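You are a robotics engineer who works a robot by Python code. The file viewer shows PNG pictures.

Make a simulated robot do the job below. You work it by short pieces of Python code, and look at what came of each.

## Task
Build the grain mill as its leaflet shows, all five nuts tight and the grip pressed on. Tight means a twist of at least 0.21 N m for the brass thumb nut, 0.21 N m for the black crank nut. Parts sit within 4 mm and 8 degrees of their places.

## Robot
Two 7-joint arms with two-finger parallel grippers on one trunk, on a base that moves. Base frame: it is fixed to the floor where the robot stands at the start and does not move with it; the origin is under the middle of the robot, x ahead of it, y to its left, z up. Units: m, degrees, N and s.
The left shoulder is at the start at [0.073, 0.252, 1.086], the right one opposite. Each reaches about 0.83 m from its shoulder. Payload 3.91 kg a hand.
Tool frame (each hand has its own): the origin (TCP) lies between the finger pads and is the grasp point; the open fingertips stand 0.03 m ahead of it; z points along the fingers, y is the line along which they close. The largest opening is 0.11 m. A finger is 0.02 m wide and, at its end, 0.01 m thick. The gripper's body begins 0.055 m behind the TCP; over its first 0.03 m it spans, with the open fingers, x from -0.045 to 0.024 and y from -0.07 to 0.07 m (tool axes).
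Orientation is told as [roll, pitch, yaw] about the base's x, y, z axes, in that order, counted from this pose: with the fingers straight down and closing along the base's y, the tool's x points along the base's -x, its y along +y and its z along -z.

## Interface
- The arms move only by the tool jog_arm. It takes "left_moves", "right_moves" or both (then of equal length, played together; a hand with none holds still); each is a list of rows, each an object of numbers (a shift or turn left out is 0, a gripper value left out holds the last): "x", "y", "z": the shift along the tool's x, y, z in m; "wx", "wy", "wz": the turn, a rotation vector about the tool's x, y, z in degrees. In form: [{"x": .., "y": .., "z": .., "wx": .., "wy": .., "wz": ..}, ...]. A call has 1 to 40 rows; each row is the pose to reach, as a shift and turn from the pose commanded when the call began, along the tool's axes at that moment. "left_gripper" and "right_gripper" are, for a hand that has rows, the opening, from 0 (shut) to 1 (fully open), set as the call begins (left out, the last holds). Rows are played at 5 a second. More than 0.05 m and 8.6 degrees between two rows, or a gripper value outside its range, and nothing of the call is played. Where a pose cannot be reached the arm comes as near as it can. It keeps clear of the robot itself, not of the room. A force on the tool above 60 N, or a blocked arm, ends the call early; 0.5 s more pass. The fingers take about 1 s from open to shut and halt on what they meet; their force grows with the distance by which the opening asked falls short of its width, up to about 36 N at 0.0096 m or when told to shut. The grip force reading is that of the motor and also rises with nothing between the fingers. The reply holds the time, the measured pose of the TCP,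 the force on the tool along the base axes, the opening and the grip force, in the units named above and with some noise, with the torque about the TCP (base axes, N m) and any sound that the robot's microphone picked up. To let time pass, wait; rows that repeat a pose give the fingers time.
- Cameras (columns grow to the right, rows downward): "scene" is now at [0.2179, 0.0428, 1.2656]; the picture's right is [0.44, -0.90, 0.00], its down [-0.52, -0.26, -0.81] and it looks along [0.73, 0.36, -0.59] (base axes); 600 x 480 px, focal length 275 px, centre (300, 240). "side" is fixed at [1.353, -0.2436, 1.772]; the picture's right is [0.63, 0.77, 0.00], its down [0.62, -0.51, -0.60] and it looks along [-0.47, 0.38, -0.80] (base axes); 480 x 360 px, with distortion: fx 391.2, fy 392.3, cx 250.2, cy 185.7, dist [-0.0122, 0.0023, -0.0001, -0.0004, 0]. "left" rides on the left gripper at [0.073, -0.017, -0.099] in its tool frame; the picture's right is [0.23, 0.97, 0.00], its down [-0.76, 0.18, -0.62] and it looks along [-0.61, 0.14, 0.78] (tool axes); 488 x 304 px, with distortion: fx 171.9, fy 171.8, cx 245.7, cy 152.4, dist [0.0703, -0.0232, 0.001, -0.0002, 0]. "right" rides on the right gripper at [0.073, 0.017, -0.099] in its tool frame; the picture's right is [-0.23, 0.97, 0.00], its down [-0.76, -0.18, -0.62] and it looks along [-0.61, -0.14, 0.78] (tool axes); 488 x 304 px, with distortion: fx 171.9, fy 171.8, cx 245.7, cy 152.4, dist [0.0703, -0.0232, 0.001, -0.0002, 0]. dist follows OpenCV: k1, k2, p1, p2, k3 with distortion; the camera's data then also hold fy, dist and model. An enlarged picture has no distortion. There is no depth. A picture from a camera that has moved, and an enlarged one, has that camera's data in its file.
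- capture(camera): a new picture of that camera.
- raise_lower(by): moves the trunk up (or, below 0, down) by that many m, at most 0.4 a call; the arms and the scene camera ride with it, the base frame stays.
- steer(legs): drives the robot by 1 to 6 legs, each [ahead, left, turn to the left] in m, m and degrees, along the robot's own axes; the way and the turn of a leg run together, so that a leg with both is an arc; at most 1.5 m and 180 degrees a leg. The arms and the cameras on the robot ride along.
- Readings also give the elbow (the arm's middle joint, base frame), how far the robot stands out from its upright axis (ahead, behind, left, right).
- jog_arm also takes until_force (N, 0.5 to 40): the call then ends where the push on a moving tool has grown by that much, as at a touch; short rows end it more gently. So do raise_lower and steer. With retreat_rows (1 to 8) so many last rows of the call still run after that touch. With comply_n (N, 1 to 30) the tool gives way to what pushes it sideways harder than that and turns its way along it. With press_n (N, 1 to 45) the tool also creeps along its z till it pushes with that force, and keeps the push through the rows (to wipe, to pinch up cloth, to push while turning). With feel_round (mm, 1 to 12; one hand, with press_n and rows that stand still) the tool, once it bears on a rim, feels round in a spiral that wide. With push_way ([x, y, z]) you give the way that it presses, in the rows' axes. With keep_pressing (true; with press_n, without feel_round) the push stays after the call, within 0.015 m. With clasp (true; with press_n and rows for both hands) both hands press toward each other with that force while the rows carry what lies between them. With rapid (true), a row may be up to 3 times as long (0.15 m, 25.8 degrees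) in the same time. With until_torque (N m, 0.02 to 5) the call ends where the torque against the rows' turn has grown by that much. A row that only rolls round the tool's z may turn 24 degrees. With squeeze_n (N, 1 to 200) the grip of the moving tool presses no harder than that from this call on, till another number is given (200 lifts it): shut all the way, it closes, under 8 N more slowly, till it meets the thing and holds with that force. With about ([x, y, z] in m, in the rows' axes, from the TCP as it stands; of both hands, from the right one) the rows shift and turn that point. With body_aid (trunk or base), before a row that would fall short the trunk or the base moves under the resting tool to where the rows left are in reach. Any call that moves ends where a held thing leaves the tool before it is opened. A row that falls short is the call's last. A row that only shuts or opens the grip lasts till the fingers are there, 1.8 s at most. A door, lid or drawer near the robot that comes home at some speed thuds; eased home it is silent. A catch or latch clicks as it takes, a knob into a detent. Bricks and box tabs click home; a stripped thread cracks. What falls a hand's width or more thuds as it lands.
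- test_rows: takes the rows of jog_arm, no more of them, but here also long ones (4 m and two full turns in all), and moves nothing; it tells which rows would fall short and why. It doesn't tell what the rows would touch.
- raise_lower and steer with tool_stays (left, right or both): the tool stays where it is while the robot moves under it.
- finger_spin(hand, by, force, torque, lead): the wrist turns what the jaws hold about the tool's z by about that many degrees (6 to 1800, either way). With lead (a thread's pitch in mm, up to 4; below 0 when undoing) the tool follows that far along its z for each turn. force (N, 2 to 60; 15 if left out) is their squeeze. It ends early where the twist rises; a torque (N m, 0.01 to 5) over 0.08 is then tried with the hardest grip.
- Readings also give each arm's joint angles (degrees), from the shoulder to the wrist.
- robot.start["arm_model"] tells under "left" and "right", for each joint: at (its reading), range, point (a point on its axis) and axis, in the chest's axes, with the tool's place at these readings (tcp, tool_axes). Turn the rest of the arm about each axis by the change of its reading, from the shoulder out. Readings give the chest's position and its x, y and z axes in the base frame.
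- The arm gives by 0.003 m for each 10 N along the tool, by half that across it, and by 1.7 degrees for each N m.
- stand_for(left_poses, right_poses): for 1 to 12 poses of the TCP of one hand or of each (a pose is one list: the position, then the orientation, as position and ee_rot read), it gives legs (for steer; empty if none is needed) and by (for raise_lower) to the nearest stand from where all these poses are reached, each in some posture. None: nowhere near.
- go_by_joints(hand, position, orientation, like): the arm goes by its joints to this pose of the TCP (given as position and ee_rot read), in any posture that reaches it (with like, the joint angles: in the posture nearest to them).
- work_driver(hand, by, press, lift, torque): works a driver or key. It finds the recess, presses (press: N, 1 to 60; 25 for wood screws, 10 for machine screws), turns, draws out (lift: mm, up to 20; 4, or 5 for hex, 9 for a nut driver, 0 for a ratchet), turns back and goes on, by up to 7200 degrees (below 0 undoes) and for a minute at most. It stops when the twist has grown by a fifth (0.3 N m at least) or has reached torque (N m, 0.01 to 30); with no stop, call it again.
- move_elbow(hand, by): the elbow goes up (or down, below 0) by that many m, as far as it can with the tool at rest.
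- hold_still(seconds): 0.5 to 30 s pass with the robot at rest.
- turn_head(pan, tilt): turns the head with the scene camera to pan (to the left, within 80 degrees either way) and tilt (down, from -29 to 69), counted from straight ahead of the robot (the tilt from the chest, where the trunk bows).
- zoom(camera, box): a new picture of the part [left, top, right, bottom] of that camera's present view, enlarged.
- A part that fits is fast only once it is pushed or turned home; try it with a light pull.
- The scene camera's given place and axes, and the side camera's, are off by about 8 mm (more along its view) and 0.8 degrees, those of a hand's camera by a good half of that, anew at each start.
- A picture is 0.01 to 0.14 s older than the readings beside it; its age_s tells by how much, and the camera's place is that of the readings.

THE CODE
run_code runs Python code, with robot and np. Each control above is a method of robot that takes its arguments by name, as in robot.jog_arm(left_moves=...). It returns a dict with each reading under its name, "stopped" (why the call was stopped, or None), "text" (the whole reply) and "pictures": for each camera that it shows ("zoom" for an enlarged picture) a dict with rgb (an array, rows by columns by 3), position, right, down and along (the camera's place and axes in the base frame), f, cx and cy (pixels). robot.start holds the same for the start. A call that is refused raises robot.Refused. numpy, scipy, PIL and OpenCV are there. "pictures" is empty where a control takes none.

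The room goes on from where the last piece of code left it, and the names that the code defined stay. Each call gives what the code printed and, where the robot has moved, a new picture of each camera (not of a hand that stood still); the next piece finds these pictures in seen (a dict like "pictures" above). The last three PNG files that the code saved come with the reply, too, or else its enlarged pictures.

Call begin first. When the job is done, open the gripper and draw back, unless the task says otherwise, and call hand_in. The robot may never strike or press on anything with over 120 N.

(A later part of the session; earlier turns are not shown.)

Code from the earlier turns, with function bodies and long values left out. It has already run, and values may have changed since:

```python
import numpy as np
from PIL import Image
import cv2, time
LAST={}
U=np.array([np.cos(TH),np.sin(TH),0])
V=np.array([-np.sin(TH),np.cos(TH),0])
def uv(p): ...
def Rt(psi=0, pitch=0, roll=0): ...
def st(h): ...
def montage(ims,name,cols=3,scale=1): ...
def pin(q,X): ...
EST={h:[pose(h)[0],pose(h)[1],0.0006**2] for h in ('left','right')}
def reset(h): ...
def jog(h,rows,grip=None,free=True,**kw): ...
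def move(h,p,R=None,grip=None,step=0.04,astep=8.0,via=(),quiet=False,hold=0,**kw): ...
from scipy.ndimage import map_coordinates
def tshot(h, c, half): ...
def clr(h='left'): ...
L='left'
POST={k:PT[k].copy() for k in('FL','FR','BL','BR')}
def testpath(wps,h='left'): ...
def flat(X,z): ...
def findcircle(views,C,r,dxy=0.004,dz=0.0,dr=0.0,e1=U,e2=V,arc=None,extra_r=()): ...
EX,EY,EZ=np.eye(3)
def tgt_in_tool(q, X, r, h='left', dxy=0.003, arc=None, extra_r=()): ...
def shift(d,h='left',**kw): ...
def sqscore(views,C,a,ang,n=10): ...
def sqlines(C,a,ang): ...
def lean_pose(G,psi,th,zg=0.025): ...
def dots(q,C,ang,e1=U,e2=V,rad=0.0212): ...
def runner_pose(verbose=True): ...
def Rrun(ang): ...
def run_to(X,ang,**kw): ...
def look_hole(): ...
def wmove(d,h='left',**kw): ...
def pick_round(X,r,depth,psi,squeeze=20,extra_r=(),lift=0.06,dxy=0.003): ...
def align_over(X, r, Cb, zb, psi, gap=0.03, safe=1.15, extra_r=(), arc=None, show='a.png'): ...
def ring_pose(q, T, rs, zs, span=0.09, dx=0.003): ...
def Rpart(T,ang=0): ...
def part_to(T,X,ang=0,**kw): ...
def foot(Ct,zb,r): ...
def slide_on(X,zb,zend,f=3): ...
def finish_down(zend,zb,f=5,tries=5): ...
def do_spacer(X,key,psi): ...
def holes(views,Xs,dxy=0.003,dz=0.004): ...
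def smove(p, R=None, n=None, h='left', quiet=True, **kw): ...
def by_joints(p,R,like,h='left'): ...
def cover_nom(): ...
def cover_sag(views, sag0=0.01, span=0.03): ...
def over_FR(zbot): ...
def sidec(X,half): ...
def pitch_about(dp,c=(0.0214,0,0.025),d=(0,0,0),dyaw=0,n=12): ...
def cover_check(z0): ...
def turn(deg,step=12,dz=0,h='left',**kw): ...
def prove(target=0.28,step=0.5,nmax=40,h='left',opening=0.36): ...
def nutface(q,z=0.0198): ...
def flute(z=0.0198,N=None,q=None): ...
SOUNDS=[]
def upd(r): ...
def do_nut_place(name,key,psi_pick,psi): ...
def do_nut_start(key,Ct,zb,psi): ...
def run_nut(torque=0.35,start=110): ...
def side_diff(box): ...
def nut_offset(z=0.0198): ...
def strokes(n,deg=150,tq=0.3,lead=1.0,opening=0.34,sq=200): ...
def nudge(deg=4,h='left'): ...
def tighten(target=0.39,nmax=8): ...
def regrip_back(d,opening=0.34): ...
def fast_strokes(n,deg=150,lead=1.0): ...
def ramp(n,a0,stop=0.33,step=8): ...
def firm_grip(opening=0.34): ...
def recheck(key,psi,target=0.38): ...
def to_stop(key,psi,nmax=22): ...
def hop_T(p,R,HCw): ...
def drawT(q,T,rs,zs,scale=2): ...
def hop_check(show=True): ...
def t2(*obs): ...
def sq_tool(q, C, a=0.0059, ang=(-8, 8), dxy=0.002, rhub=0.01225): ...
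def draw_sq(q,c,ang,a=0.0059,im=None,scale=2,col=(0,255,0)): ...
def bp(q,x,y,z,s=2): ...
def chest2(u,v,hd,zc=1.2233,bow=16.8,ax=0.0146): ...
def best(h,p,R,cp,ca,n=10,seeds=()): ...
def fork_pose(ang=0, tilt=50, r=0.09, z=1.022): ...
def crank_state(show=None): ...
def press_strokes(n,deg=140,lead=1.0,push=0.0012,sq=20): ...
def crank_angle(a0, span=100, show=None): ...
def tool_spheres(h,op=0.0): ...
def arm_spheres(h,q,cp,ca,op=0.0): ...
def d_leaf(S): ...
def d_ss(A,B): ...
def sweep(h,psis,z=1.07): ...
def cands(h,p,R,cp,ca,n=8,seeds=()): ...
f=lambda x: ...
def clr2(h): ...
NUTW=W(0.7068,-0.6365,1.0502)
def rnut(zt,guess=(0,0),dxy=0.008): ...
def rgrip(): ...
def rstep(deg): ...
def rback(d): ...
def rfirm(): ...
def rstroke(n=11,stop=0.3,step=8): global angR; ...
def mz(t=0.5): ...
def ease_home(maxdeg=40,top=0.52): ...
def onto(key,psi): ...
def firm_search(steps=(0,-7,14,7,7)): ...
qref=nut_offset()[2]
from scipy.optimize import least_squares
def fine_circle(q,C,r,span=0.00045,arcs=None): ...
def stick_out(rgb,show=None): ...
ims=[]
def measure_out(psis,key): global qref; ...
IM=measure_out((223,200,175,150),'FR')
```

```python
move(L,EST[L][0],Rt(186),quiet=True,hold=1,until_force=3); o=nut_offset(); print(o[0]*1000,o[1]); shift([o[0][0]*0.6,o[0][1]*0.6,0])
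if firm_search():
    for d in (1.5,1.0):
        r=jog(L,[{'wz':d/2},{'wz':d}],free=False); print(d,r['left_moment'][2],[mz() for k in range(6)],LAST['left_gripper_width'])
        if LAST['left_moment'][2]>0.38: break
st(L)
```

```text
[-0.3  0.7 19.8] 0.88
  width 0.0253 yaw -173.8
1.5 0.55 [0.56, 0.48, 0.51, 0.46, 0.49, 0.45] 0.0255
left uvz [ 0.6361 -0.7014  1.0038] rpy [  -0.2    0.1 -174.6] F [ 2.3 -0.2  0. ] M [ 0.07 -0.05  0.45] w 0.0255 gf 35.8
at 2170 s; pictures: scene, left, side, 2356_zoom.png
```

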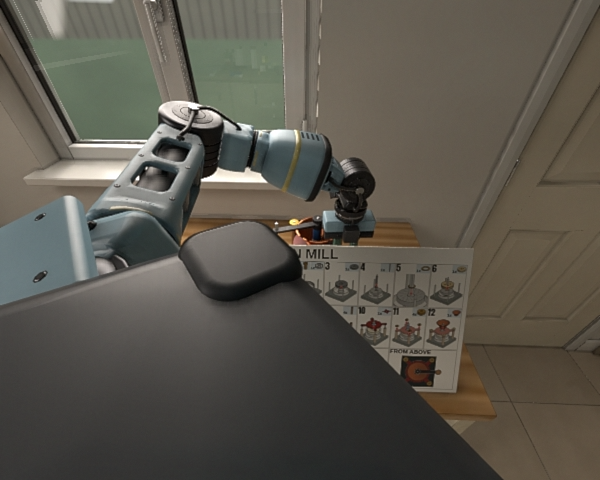

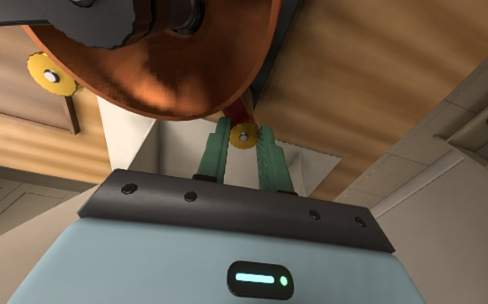

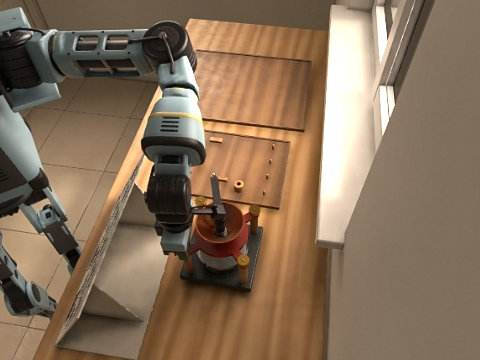

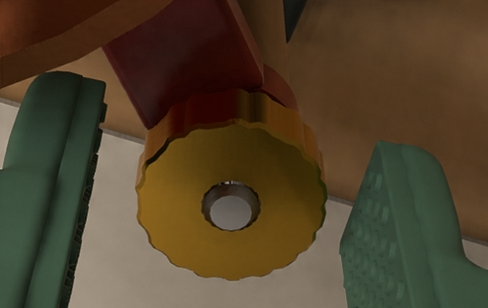

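```python
jog(L,[{'wz':-1.0}]*2,free=False); jog(L,[{'x':0}]*3,grip=0.35,free=False)
r=move(L,flat(EST[L][0],1.12),quiet=True,step=0.012,until_force=3)
onto('BR',144)
if firm_search((0,-5,10,-15,-7)):
    print(ease_home(25,top=0.55))
print(SOUNDS); st(L)
```

```text
left q [ 114.   52. -114.   58.  -76.   87.   19.] leaflet gap 0.137 other arm gap 0.38 chest z 1.2652
above [-0.7137 -0.7819 45.3295] 0.9
   left q [ 102.   51. -116.   56.  -75.   74.   18.] leaflet gap 0.099 other arm gap 0.38 chest z 1.2653
  q [ 102.   51. -116.   56.  -75.   74.   18.] elbow [ 0.572 -0.482  1.273] upper 0.16 fore 0.168 chest z 1.2653
[ 0.1  0.3 19.8] 0.95
  width 0.0257 yaw -215.5
  width 0.025 yaw -210.8
   2.2 0.38 [0.29] 0.025
   3.5 0.52 [0.32] 0.025
   4.7 0.45 [0.3] 0.0251
   5.9 0.51 [0.46, 0.36, 0.3] 0.0251
   7.2 0.53 [0.45, 0.3] 0.0251
   8.4 0.6 [0.48, 0.23] 0.0254
   10.0 0.52 [0.35, 0.35, 0.3] 0.0255
   11.2 0.55 [0.33] 0.0255
   12.3 0.55 [0.35, 0.28] 0.0255
   13.7 0.57 [0.31] 0.0255
   14.9 0.55 [0.4, 0.36, 0.25] 0.0257
   16.4 0.51 [0.53, 0.3] 0.0256
   17.6 0.43 [0.26] 0.0257
   19.1 0.47 [0.33] 0.0259
   20.2 0.5 [0.43, 0.25] 0.0258
   21.7 0.48 [0.44, 0.26] 0.0258
   23.1 0.44 [0.33] 0.0262
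   24.2 0.45 [0.4, 0.21] 0.0264
(24.25, 0.21)
[]
left uvz [ 0.7724 -0.7067  1.0047] rpy [  0.    0.4 125.2] F [-1.3 -2.8 -1.1] M [ 0.02 -0.18  0.21] w 0.0264 gf 36.4
at 2215 s; pictures: scene, left, side, 2372_zoom.png, 2375_zoom.png
```

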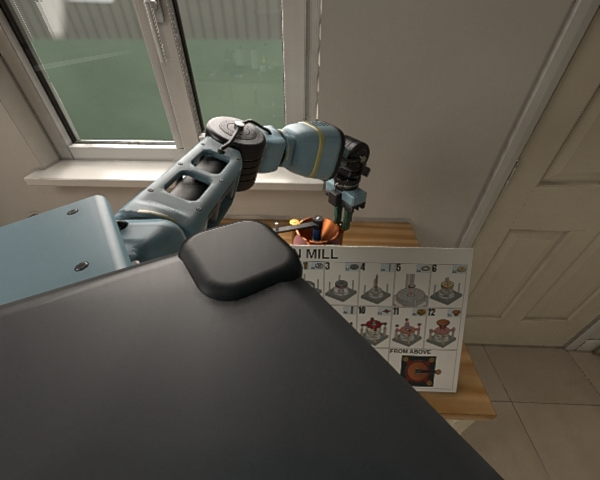

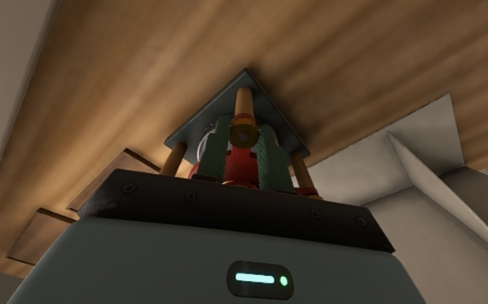

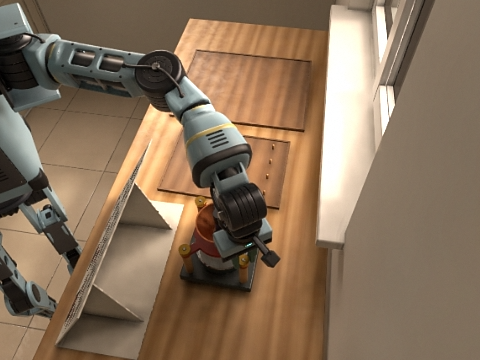

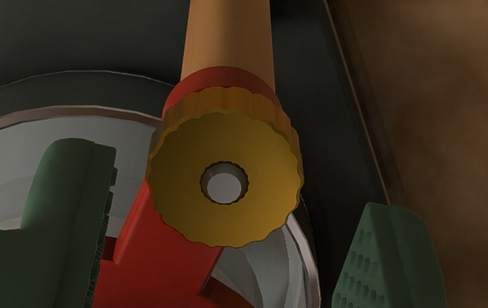

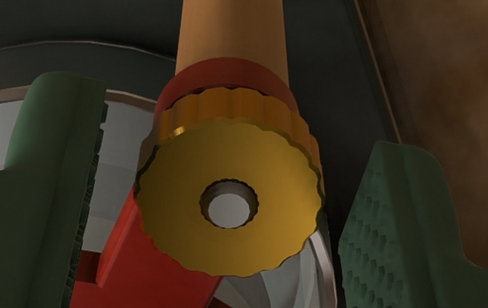

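```python
jog(L,[{'wz':-0.5}]*2,free=False); jog(L,[{'x':0}]*3,grip=0.35,free=False)
move(L,EST[L][0],Rt(166.4),quiet=True,hold=2,until_force=3); o=nut_offset(); print(o[0]*1000,o[1]); shift([o[0][0]*0.6,o[0][1]*0.6,0])
print(flute(N=18)); qref=tshot(L,[0,0,0.022],0.018); d,rh,rt,im=stick_out(qref['rgb']); print(d,rh,-d[0]/0.645)
for ps in (166.4,171,176,181):
    move(L,EST[L][0],Rt(ps),quiet=True,hold=1,until_force=3); jog(L,[{'x':0}]*4,grip=0,squeeze_n=12,free=False); print(ps,LAST['left_gripper_width']); jog(L,[{'x':0}]*2,grip=0.35,free=False)
```

```text
[ 0.7 -0.6 19.8] 0.97
[(18, np.float64(-8.2), np.float64(3.5)), (18, np.float64(-6.5), np.float64(4.7))]
[-1.2754  0.2385] 4.197018754611228 1.977360393984748
166.4 0.0271
171 0.0269
176 0.0261
181 0.0256
at 2233 s; pictures: scene, left, side, 2434_zoom.png, 2436_zoom.png, 2437_zoom.png
```

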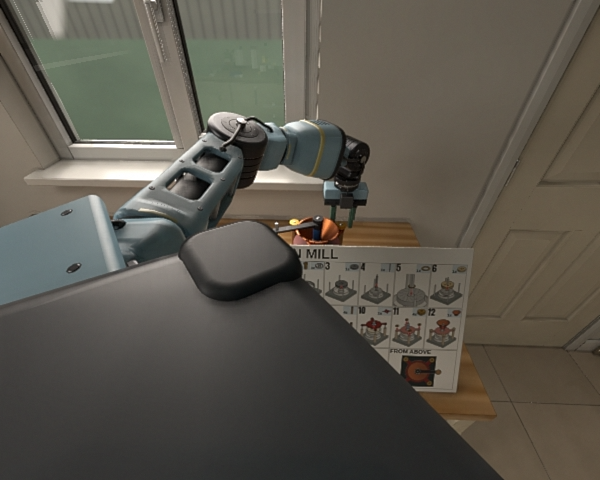

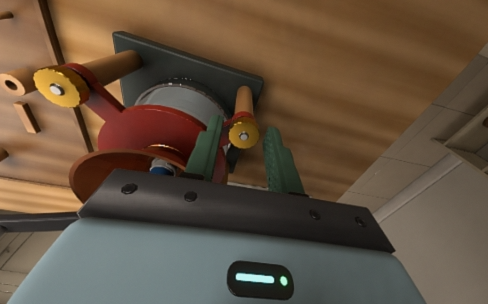

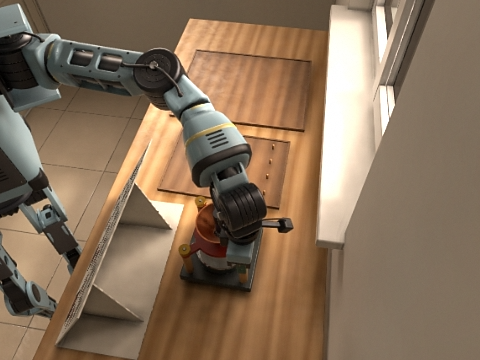

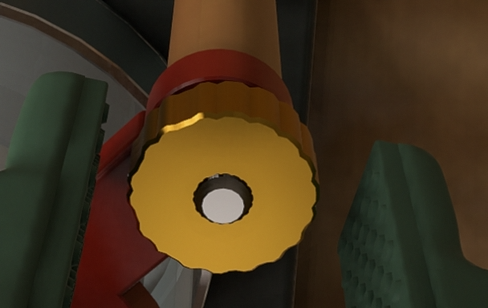

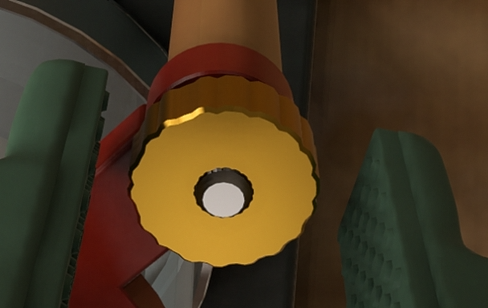

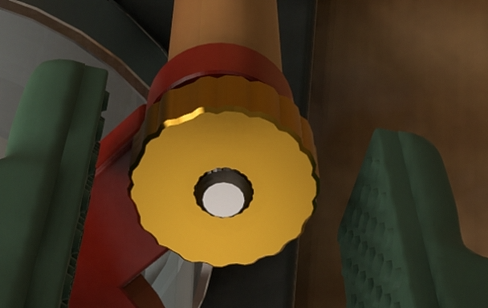

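```python
move(L,EST[L][0],Rt(140),quiet=True,hold=2,until_force=3); o=nut_offset(); print(o[0]*1000,o[1]); shift([o[0][0]*0.6,o[0][1]*0.6,0])
if firm_search((0,-4,8)):
    for d in (2.0,1.3,1.3):
        r=jog(L,[{'wz':d/2},{'wz':d}],free=False); print(d,r['left_moment'][2],[mz() for k in range(6)],LAST['left_gripper_width'],np.round(uv(LAST['left_contact_force']),1))
        if LAST['left_moment'][2]>0.38: break
st(L)
```

```text
[-0.1  0.5 19.8] 0.89
  width 0.0251 yaw -220.4
2.0 0.02 [-0.03, -0.02, -0.02, -0.03, -0.05, -0.05] 0.0251 [ 0.2 -0.4 -0.6]
1.3 0.14 [0.14, 0.11, 0.08, 0.08, 0.1, 0.11] 0.025 [-0.6 -0.2  0.5]
1.3 0.26 [0.27, 0.28, 0.2, 0.22, 0.27, 0.27] 0.0254 [-0.1 -0.6  0.7]
left uvz [ 0.7726 -0.7072  1.0052] rpy [  0.    0.3 135.7] F [-0.1 -0.6  0.7] M [ 0.05 -0.02  0.27] w 0.0254 gf 36.1
at 2247 s; pictures: scene, left, side, 2452_zoom.png
```

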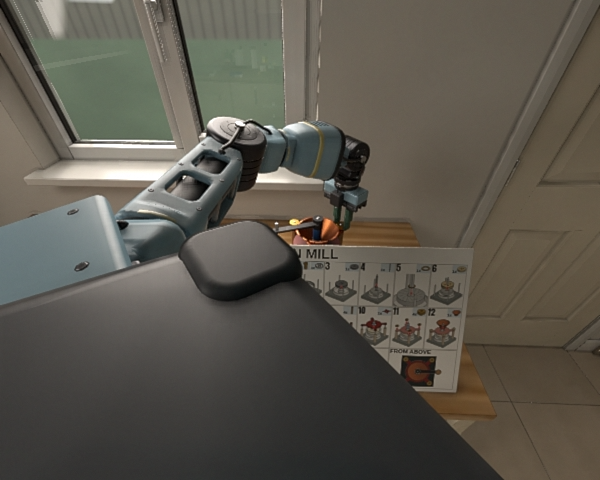

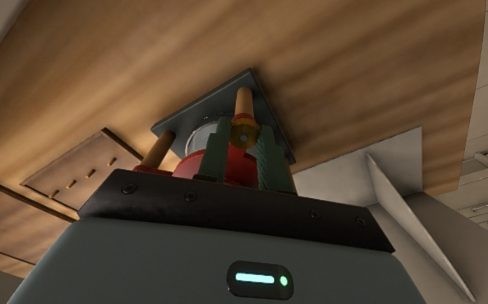

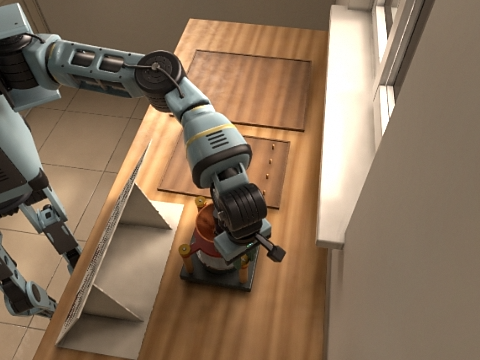

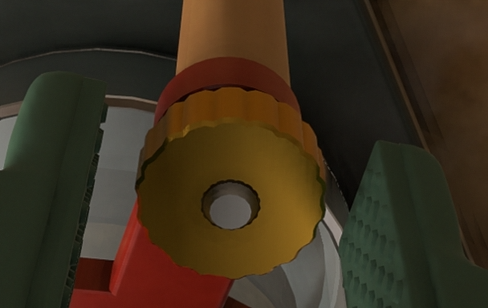

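```python
for d in (1.0,0.9,0.9,0.9):
    r=jog(L,[{'wz':d/2},{'wz':d}],free=False); print(d,r['left_moment'][2],[mz() for k in range(6)],LAST['left_gripper_width'],np.round(uv(LAST['left_contact_force']),1))
    if LAST['left_moment'][2]>0.40: break
print(SOUNDS)
```

```text
1.0 0.36 [0.21, 0.14, 0.18, 0.33, 0.24, 0.09] 0.0249 [-0.8 -0.5  0.3]
0.9 0.36 [0.33, 0.3, 0.24, 0.13, 0.17, 0.23] 0.0249 [ 3.1 -0.3  0.8]
0.9 0.38 [0.33, 0.28, 0.29, 0.29, 0.17, 0.13] 0.0249 [ 1.7  0.2 -0.1]
0.9 0.47 [0.24, 0.41, 0.11, 0.37, 0.14, 0.32] 0.0249 [ 0.3 -0.7 -0.1]
[]
at 2262 s; pictures: scene, left, side
```

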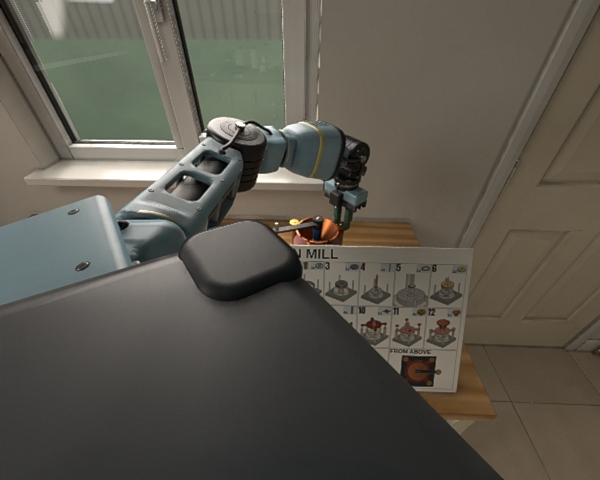

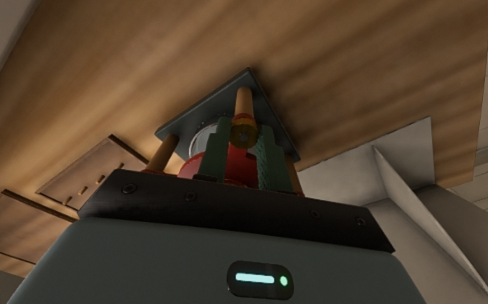

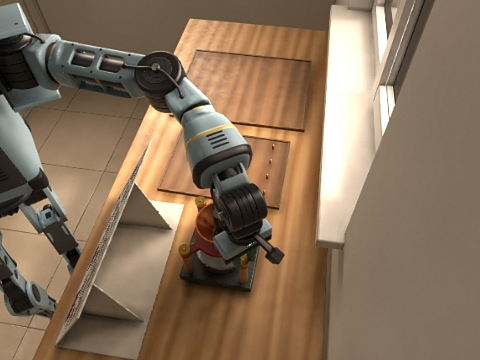

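```python
def yaw(): return (LAST['left_ee_rot'][2]-42)%360
def ease2(nmax,lo,top=0.52,verbose=True):
    T=LAST['left_moment'][2]; log=[]; true=0; home=False
    f0=yaw()+max(0,(LAST['left_gripper_width']-0.0250)/0.00017); wraps=0
    for i in range(nmax):
        w=LAST['left_gripper_width']
        if w>0.0257 or yaw()<lo:
            phi=max(0,(w-0.0250)/0.00017); back=phi+(45 if yaw()<lo+5 else 0); wraps+=45 if yaw()<lo+5 else 0
            jog(L,[{'wz':-0.7}]*2,free=False); regrip_back(back-0.7,opening=0.35); o=nut_offset()
            if o[1]>0.6: shift([o[0][0]*0.5,o[0][1]*0.5,0])
            jog(L,[{'x':0}]*4,grip=0,squeeze_n=200,free=False); T=mz(); log.append(('regrip',round(yaw(),1),LAST['left_gripper_width'],T))
        d=float(np.clip((top-T)/0.22,0.5,1.5)); r=jog(L,[{'wz':d/2},{'wz':d,'z':d/360*1e-3}],free=False); m=r['left_moment'][2]; T=mz(); Ts=[T]
        while T>0.36 and len(Ts)<6: T=mz(); Ts.append(T)
        log.append((round(yaw(),1),m,Ts,LAST['left_gripper_width']))
        if len(Ts)==6 and T>0.36: home=True; break
        if m>0.75 or SOUNDS: break
    f1=yaw()+max(0,(LAST['left_gripper_width']-0.0250)/0.00017)
    for l in (log if verbose else log[-4:]): print('  ',*l)
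    print('nut turned about',round(f0-f1+wraps,1),'home',home,SOUNDS); return home
home=ease2(30,112)
```

```text
131.3 0.46 [0.43, 0.23] 0.025
   130.3 0.47 [0.33] 0.025
   129.4 0.41 [0.35] 0.0252
   128.8 0.56 [0.51, 0.35] 0.0253
   128.0 0.59 [0.59, 0.43, 0.34] 0.0254
   127.1 0.5 [0.45, 0.4, 0.37, 0.28] 0.0254
   126.1 0.51 [0.51, 0.47, 0.36] 0.0256
   125.0 0.47 [0.43, 0.45, 0.43, 0.35] 0.0257
   124.4 0.47 [0.45, 0.48, 0.44, 0.24] 0.026
   regrip 130.1 0.025 0.28
   129.2 0.56 [0.52, 0.41, 0.57, 0.38, 0.54, 0.3] 0.0253
   128.3 0.6 [0.5, 0.52, 0.41, 0.37, 0.38, 0.39] 0.0253
nut turned about 2.1 home True []
at 2290 s; pictures: scene, left, side, 2542_zoom.png
```

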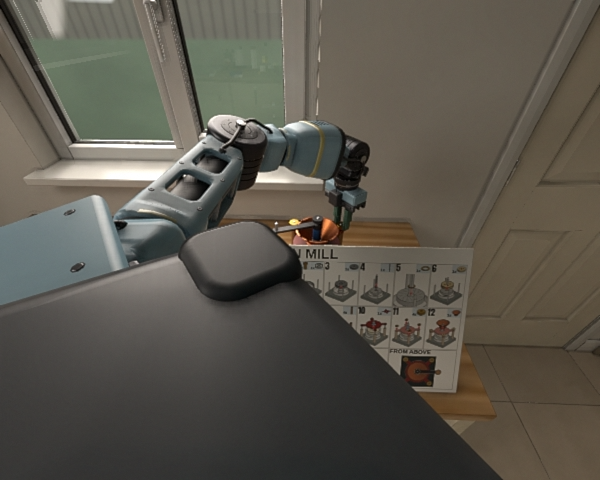

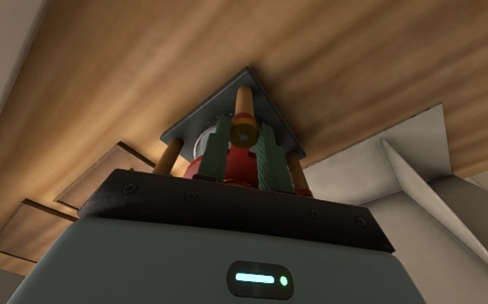

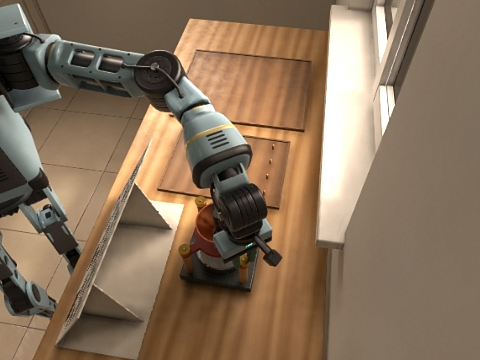

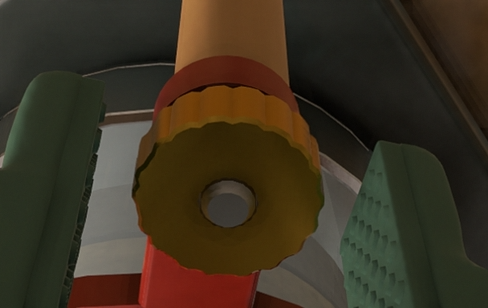

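```python
def phase_at(ps):
    jog(L,[{'wz':-0.7}]*2,free=False); jog(L,[{'x':0}]*3,grip=0.35,free=False); y=yaw()
    move(L,EST[L][0],Rt(ps),quiet=True,hold=2,until_force=3); upd(robot.hold_still(seconds=0.5)); f=flute(N=18); print('flute',f,'yaw',round(yaw(),1)); return y
y=phase_at(166.4)
move(L,EST[L][0],Rt(130),quiet=True,hold=2,until_force=3); firm_search((0,-4,8))
for k in range(3): ease2(3,112)
phase_at(166.4)
```

```text
flute [(18, np.float64(-5.6), np.float64(3.4)), (18, np.float64(-5.1), np.float64(8.0))] yaw 166.4
  width 0.025 yaw 130.5
   129.3 0.61 [0.53, 0.47, 0.45, 0.46, 0.41, 0.34] 0.0252
   128.6 0.56 [0.49, 0.46, 0.4, 0.35] 0.0253
   127.8 0.57 [0.51, 0.49, 0.45, 0.31] 0.0255
nut turned about -0.2 home False []
   126.8 0.52 [0.5, 0.48, 0.45, 0.37, 0.24] 0.0258
   regrip 130.8 0.0251 0.02
   129.9 0.52 [0.55, 0.45, 0.5, 0.29] 0.0252
   129.0 0.61 [0.58, 0.45, 0.43, 0.41, 0.39, 0.38] 0.0252
nut turned about 0.6 home True []
   128.1 0.57 [0.58, 0.5, 0.37, 0.44, 0.34] 0.0254
   127.6 0.56 [0.57, 0.41, 0.44, 0.48, 0.29] 0.0256
   126.4 0.54 [0.44, 0.34] 0.0257
nut turned about -0.3 home False []
flute [(18, np.float64(-5.5), np.float64(3.8)), (18, np.float64(-4.7), np.float64(8.3))] yaw 166.3
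at 2330 s; pictures: scene, left, side, 2564_zoom.png, 2593_zoom.png, 2627_zoom.png
```

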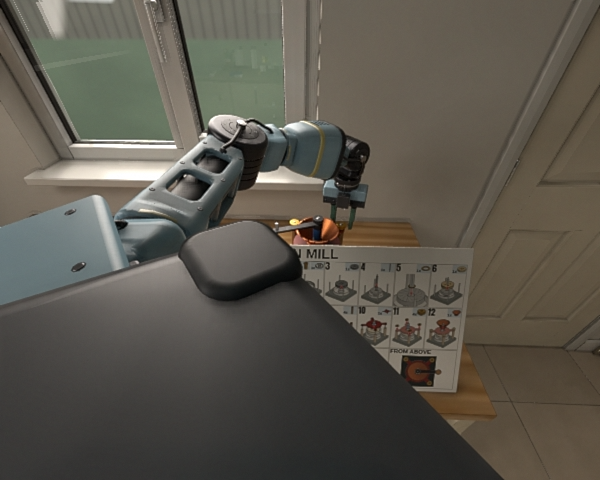

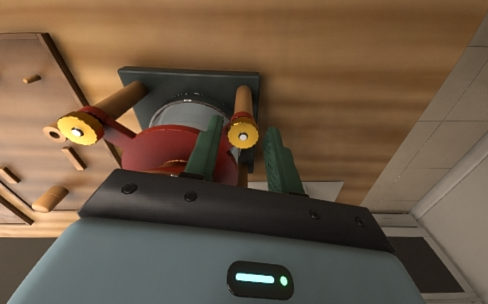

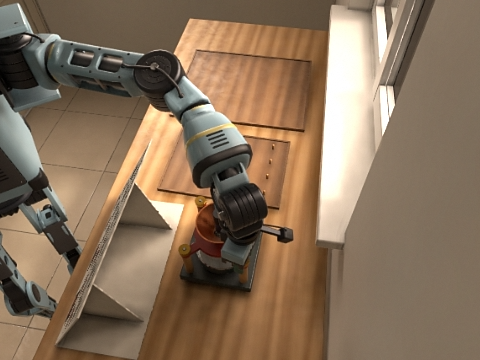

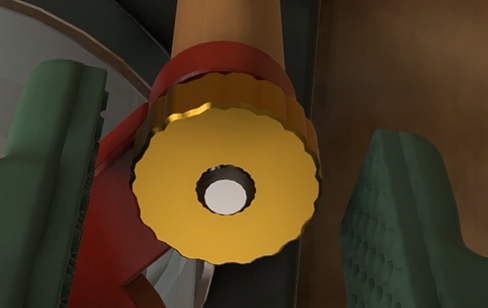

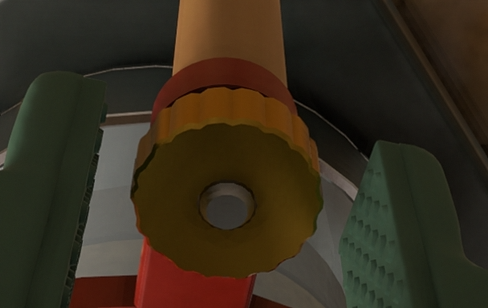

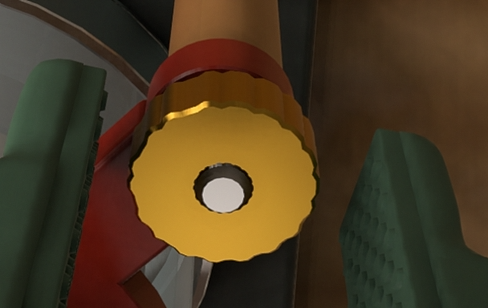

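```python
move(L,EST[L][0],Rt(140),quiet=True); r=move(L,flat(EST[L][0],1.125),quiet=True,step=0.012,until_force=3)
move(L,flat(NUTW,1.125),Rt(200),quiet=True,step=0.02); clr2(L)
r=move(L,flat(NUTW,1.09),quiet=True,step=0.012,until_force=3,hold=1)
q=tshot(L,[0,0,0.04],0.025); Ch,e=tgt_in_tool(q,NUTW,0.0043,extra_r=(0.0131,)); print(Ch*1000,e); shift([Ch[0],Ch[1],0])
r=move(L,flat(EST[L][0],1.0705),quiet=True,step=0.005,until_force=3,hold=1); o=nut_offset(); print(o[0]*1000,o[1]); assert not r['stopped']
shift([o[0][0]*0.5,o[0][1]*0.5,0])
press_strokes(1,deg=100,lead=0,push=0.0005); press_strokes(1,deg=85,lead=0,push=0.0005)
ca_=crank_angle(15,span=30,show='a.png'); print(ca_)
```

```text
left q [ 125.   70. -118.   88.  -81.   89.   87.] leaflet gap 0.154 other arm gap 0.38 chest z 1.2645
[-1.1803 -1.9221 39.1459] 0.6
[ 0.6 -0.5 19.8] 0.76
  stroke 0 100.3 Mz 0.06 F0 [-0.6  0.   0.6] F [-0.1 -0.1 -0.4] 0.0269 z 1.0698 
  stroke 0 85.0 Mz 0.05 F0 [0.2 0.5 0.2] F [-0.1 -0.3 -0.7] 0.0254 z 1.0701 
(10.0, 0.94)
at 2356 s; pictures: scene, left, side, a.png
```

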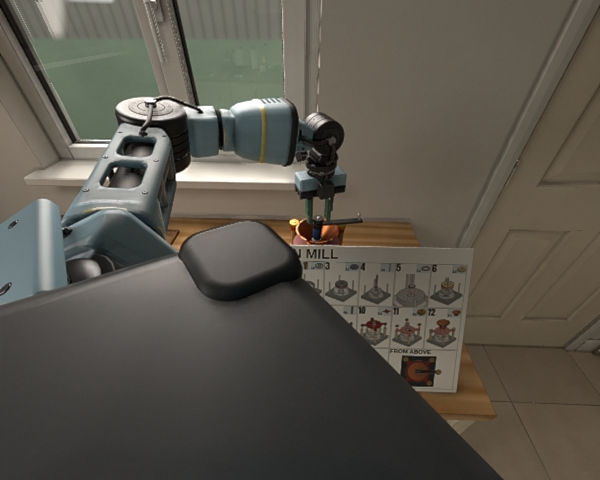

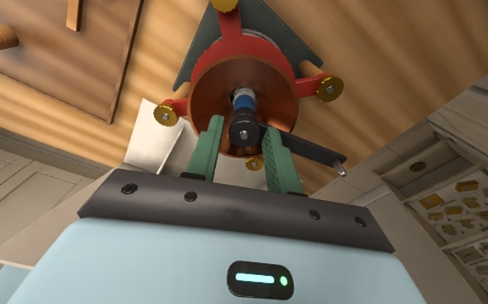

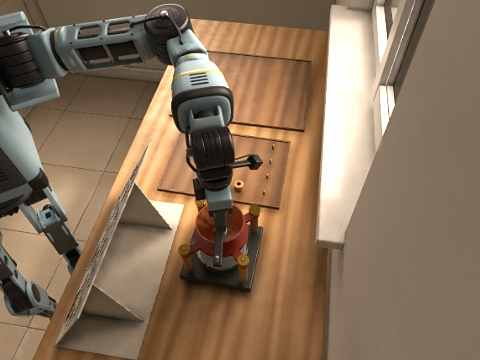

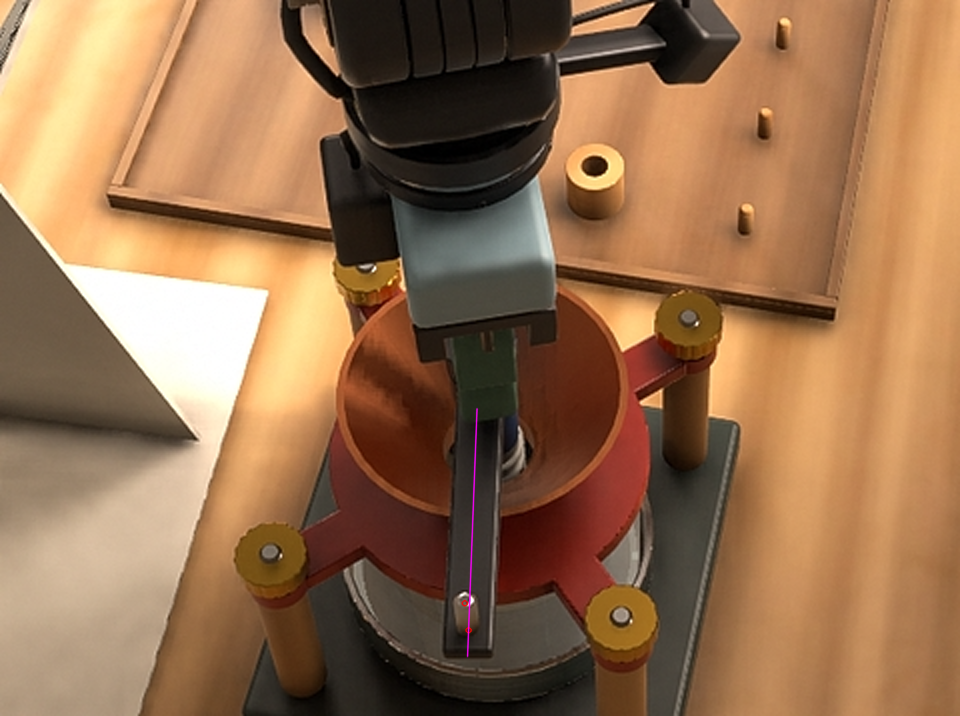

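```python
press_strokes(1,deg=11,lead=0,push=0.0005); ca_=crank_angle(0,span=20); print(ca_)
r=move(L,flat(EST[L][0],1.125),quiet=True,step=0.012,until_force=3)
move(L,flat(POST['FL'],1.125),Rt(169),quiet=True,step=0.02); clr2(L)
print(testpath([(flat(POST['FL'],1.005),Rt(169)),(flat(POST['FL'],1.005),Rt(110))]))
onto('FL',169.3)
```

```text
stroke 0 11.1 Mz 0.03 F0 [-0.2 -0.2  2.8] F [-0.1  0.1  2.8] 0.026 z 1.0709 
(-0.5, 0.91)
   left q [ 132.   87. -118.  110.  -86.   97.   63.] leaflet gap 0.101 other arm gap 0.38 chest z 1.2636
every row is in reach
   left q [ 131.   88. -118.  110.  -86.   96.   63.] leaflet gap 0.098 other arm gap 0.38 chest z 1.2636
above [ 1.3925  0.2751 44.7812] 0.98
   left q [ 117.   87. -124.  109.  -93.   78.   64.] leaflet gap 0.066 other arm gap 0.38 chest z 1.2636
  q [ 117.   87. -124.  109.  -93.   78.   64.] elbow [ 0.528 -0.285  1.262] upper 0.238 fore 0.134 chest z 1.2636
[ 1.1  0.2 19.8] 0.92
at 2373 s; pictures: scene, left, side, 2655_zoom.png, 2661_zoom.png, 2664_zoom.png
```

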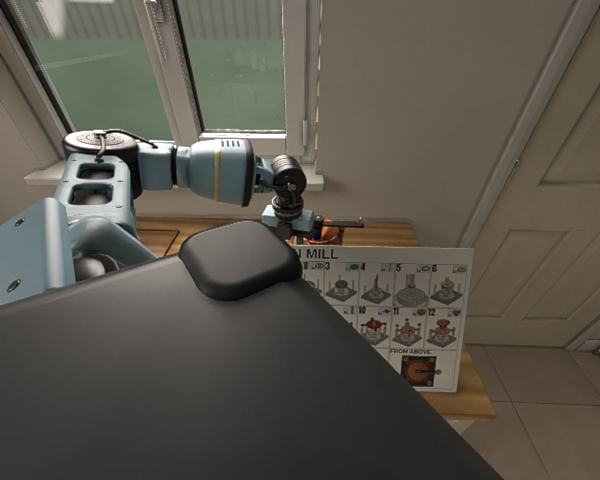

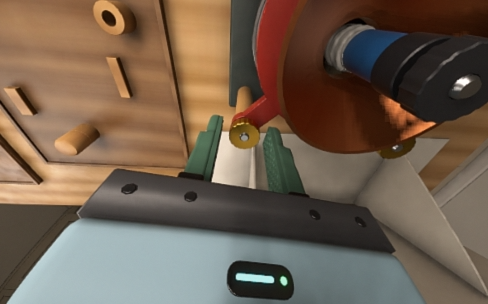

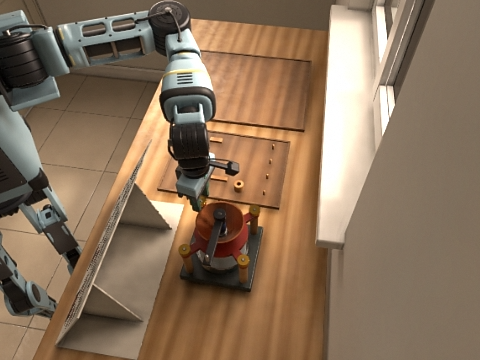

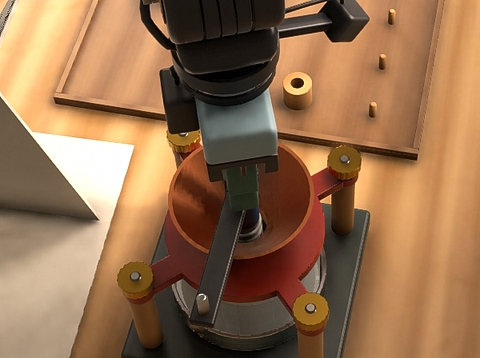

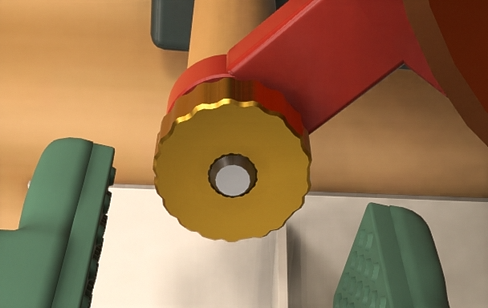

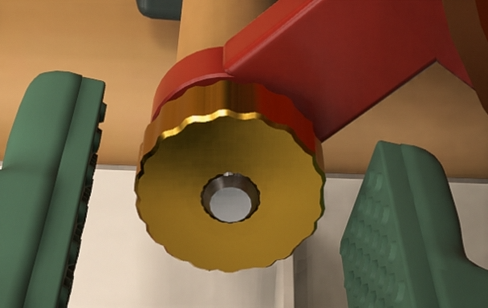

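```python
def out_now():
    global qref
    qref=tshot(L,[0,0,0.022],0.018); d,rh,rt,im=stick_out(qref['rgb']); print('stick-out',round(-d[0]/0.645,2),'rh',round(rh,2))
out_now()
if firm_search((0,-5,10,-15,-7)):
    home=ease2(30,118,top=0.55,verbose=True)
clr2(L)
```

```text
stick-out 1.86 rh 4.17
  width 0.0252 yaw -190.4
   168.4 0.46 [0.35] 0.0252
   167.5 0.44 [0.23] 0.0252
   166.3 0.48 [0.3] 0.0252
   165.0 0.47 [0.32] 0.0252
   163.6 0.46 [0.29] 0.0252
   162.5 0.46 [0.27] 0.0252
   161.3 0.53 [0.31] 0.0252
   160.2 0.43 [0.23] 0.0252
   158.7 0.49 [0.4, 0.26] 0.0252
   157.8 0.49 [0.3] 0.0252
   156.7 0.49 [0.27] 0.0256
   155.4 0.49 [0.28] 0.0256
   153.9 0.49 [0.26] 0.0256
   152.8 0.5 [0.35] 0.0257
   151.6 0.47 [0.33] 0.0257
   151.0 0.41 [0.26] 0.0257
   149.4 0.55 [0.36] 0.0257
   148.7 0.47 [0.3] 0.0254
   147.5 0.54 [0.35] 0.0254
   146.7 0.52 [0.33] 0.0254
   145.5 0.5 [0.36] 0.0254
   144.6 0.42 [0.27] 0.0254
   143.5 0.5 [0.31] 0.0259
   regrip 148.0 0.025 -0.04
   146.9 0.35 [0.25] 0.0251
   145.9 0.39 [0.29] 0.0251
   144.8 0.44 [0.25] 0.0251
   143.3 0.53 [0.31] 0.0252
   142.4 0.54 [0.3] 0.0252
   141.2 0.51 [0.34] 0.0252
   139.9 0.52 [0.37, 0.23] 0.0252
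nut turned about 29.7 home False []
   left q [ 114.   87. -121.  109.  -93.   78.   34.] leaflet gap 0.055 other arm gap 0.38 chest z 1.2636
at 2411 s; pictures: scene, left, side, 2667_zoom.png, 2719_zoom.png
```

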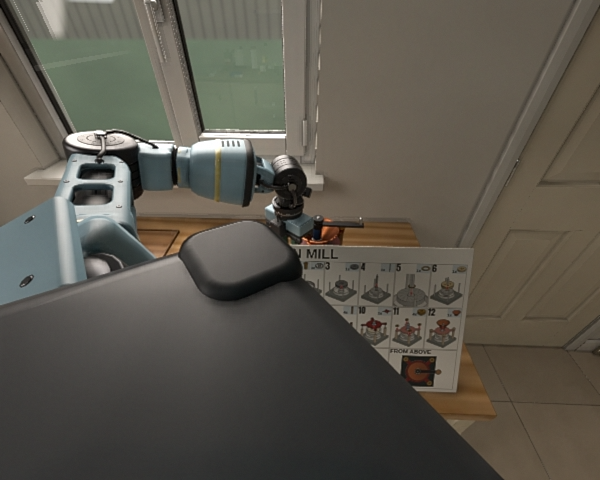

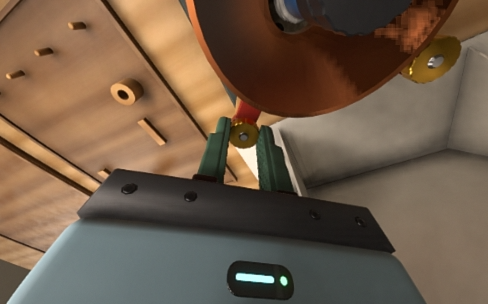

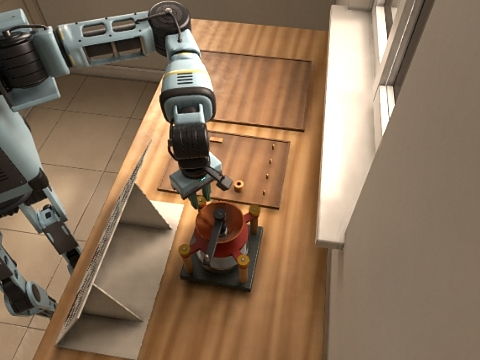

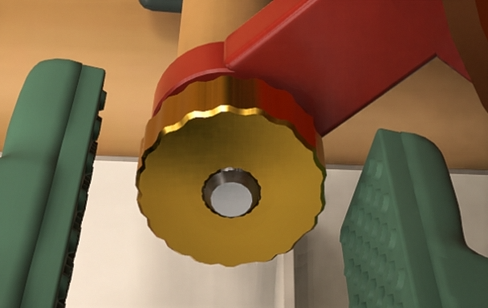

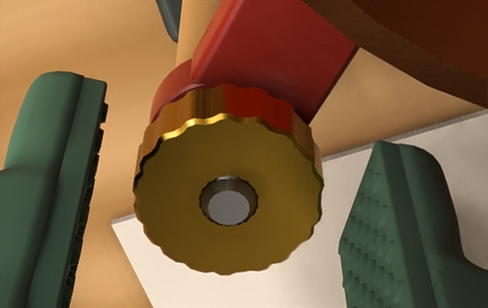

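```python
home=ease2(30,122,top=0.55,verbose=True); clr2(L)
```

```text
139.0 0.5 [0.34] 0.0251
   137.6 0.54 [0.39, 0.29] 0.0251
   136.6 0.52 [0.34] 0.0251
   135.4 0.52 [0.35] 0.0252
   134.6 0.5 [0.26] 0.0252
   133.3 0.42 [0.41, 0.28] 0.0256
   132.2 0.47 [0.31] 0.0256
   131.0 0.55 [0.4, 0.27] 0.0256
   130.0 0.5 [0.32] 0.0255
   128.7 0.47 [0.42, 0.26] 0.0255
   127.2 0.58 [0.43, 0.3] 0.0255
   126.1 0.45 [0.33] 0.0256
   125.1 0.47 [0.3] 0.0256
   124.1 0.49 [0.31] 0.0257
   122.9 0.51 [0.39, 0.3] 0.0257
   121.7 0.4 [0.33] 0.0261
   regrip 172.7 0.0251 0.07
   171.9 0.51 [0.32] 0.0251
   170.8 0.52 [0.35] 0.0251
   169.7 0.5 [0.33] 0.0251
   168.9 0.52 [0.34] 0.0252
   168.0 0.53 [0.32] 0.0252
   167.1 0.5 [0.3] 0.0252
   165.7 0.47 [0.44, 0.33] 0.0252
   164.6 0.49 [0.4, 0.27] 0.0253
   163.2 0.54 [0.37, 0.25] 0.0253
   162.2 0.52 [0.41, 0.27] 0.0255
   160.8 0.55 [0.4, 0.32] 0.0255
   159.7 0.52 [0.38, 0.31] 0.0256
   158.3 0.45 [0.4, 0.33] 0.0258
   regrip 163.0 0.025 0.03
   161.9 0.47 [0.35] 0.025
nut turned about 24.2 home False []
   left q [ 108.   87. -114.  109.  -93.   78.   56.] leaflet gap 0.067 other arm gap 0.38 chest z 1.2636
at 2459 s; pictures: scene, right, left, side, 2780_zoom.png, 2820_zoom.png
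```

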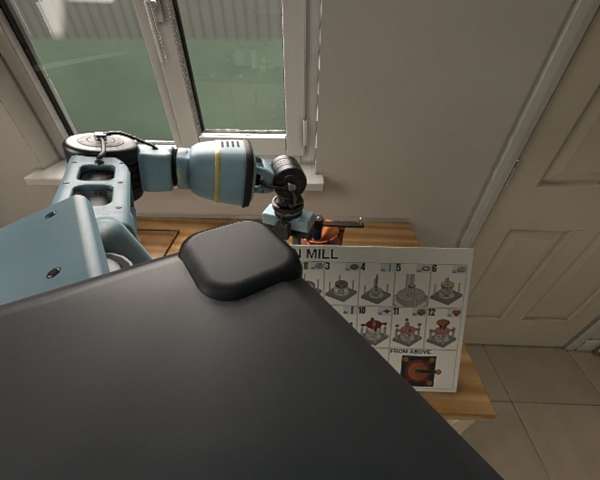

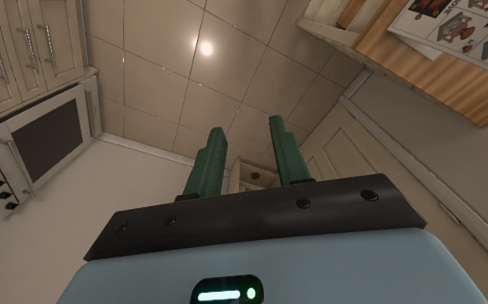

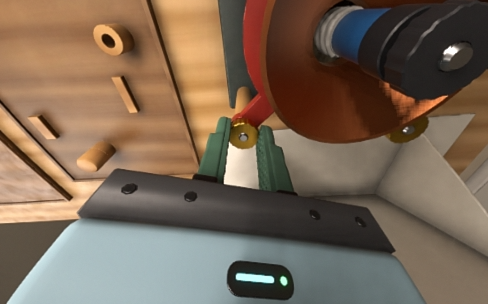

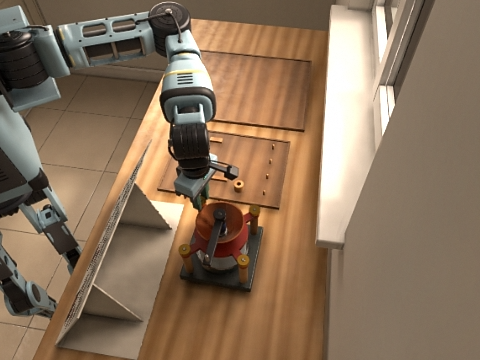

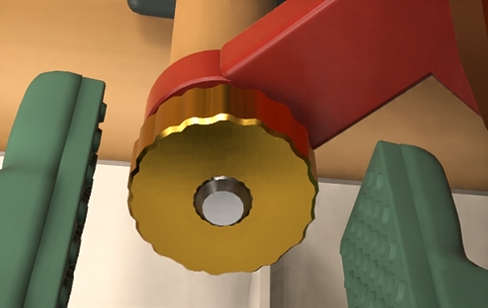

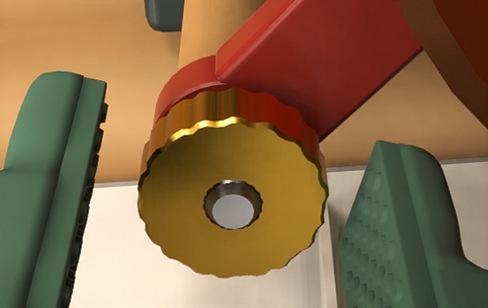

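```python
home=ease2(30,122,top=0.56,verbose=True); clr2(L)
```

```text
160.9 0.46 [0.34] 0.0251
   159.8 0.48 [0.38, 0.3] 0.0251
   158.6 0.48 [0.42, 0.27] 0.0251
   157.4 0.6 [0.42, 0.36] 0.0252
   156.7 0.47 [0.4, 0.29] 0.0255
   155.3 0.59 [0.38, 0.31] 0.0255
   154.2 0.5 [0.42, 0.36] 0.0256
   153.4 0.55 [0.52, 0.5, 0.5, 0.48, 0.52, 0.47] 0.0256
nut turned about 5.0 home True []
   left q [ 107.   87. -113.  109.  -94.   78.   47.] leaflet gap 0.066 other arm gap 0.38 chest z 1.2636
at 2474 s; pictures: scene, left, side
```

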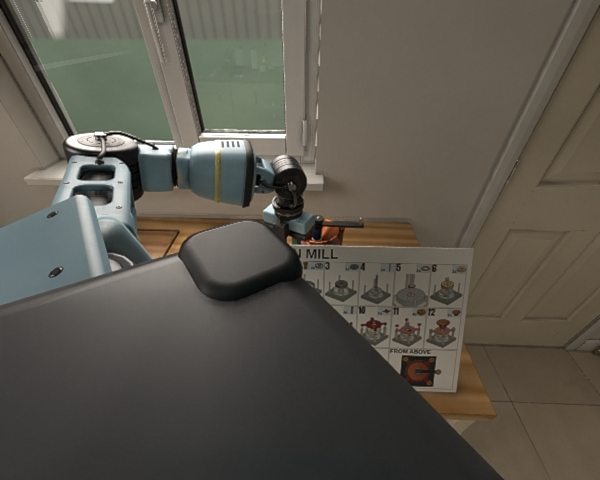

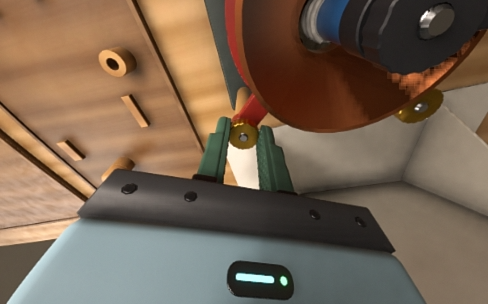

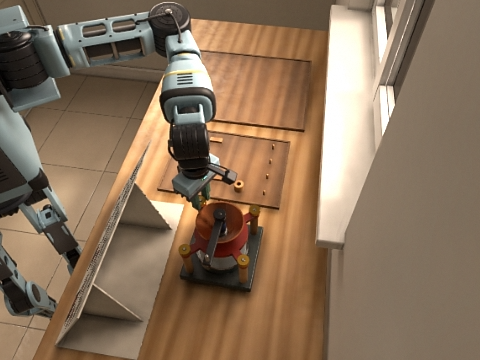

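```python
phase_at(165); out_now()
move(L,EST[L][0],Rt(157),quiet=True,hold=2,until_force=3); firm_search((0,-3,6))
for k in range(2): ease2(2,122,top=0.55)
phase_at(165)
```

```text
flute [(18, np.float64(-6.5), np.float64(9.2)), (18, np.float64(0.0), np.float64(3.7))] yaw 164.8
stick-out 1.9 rh 4.19
  width 0.025 yaw -203.0
   156.1 0.45 [0.42, 0.46, 0.36] 0.025
   155.3 0.49 [0.5, 0.48, 0.51, 0.48, 0.45, 0.49] 0.0251
nut turned about 1.1 home True []
   155.0 0.56 [0.53, 0.48, 0.44, 0.53, 0.52, 0.47] 0.0251
nut turned about 0.3 home True []
flute [(18, np.float64(-6.2), np.float64(9.5)), (18, np.float64(-0.2), np.float64(4.0))] yaw 164.8
at 2492 s; pictures: scene, left, side, 2859_zoom.png, 2860_zoom.png, 2885_zoom.png
```

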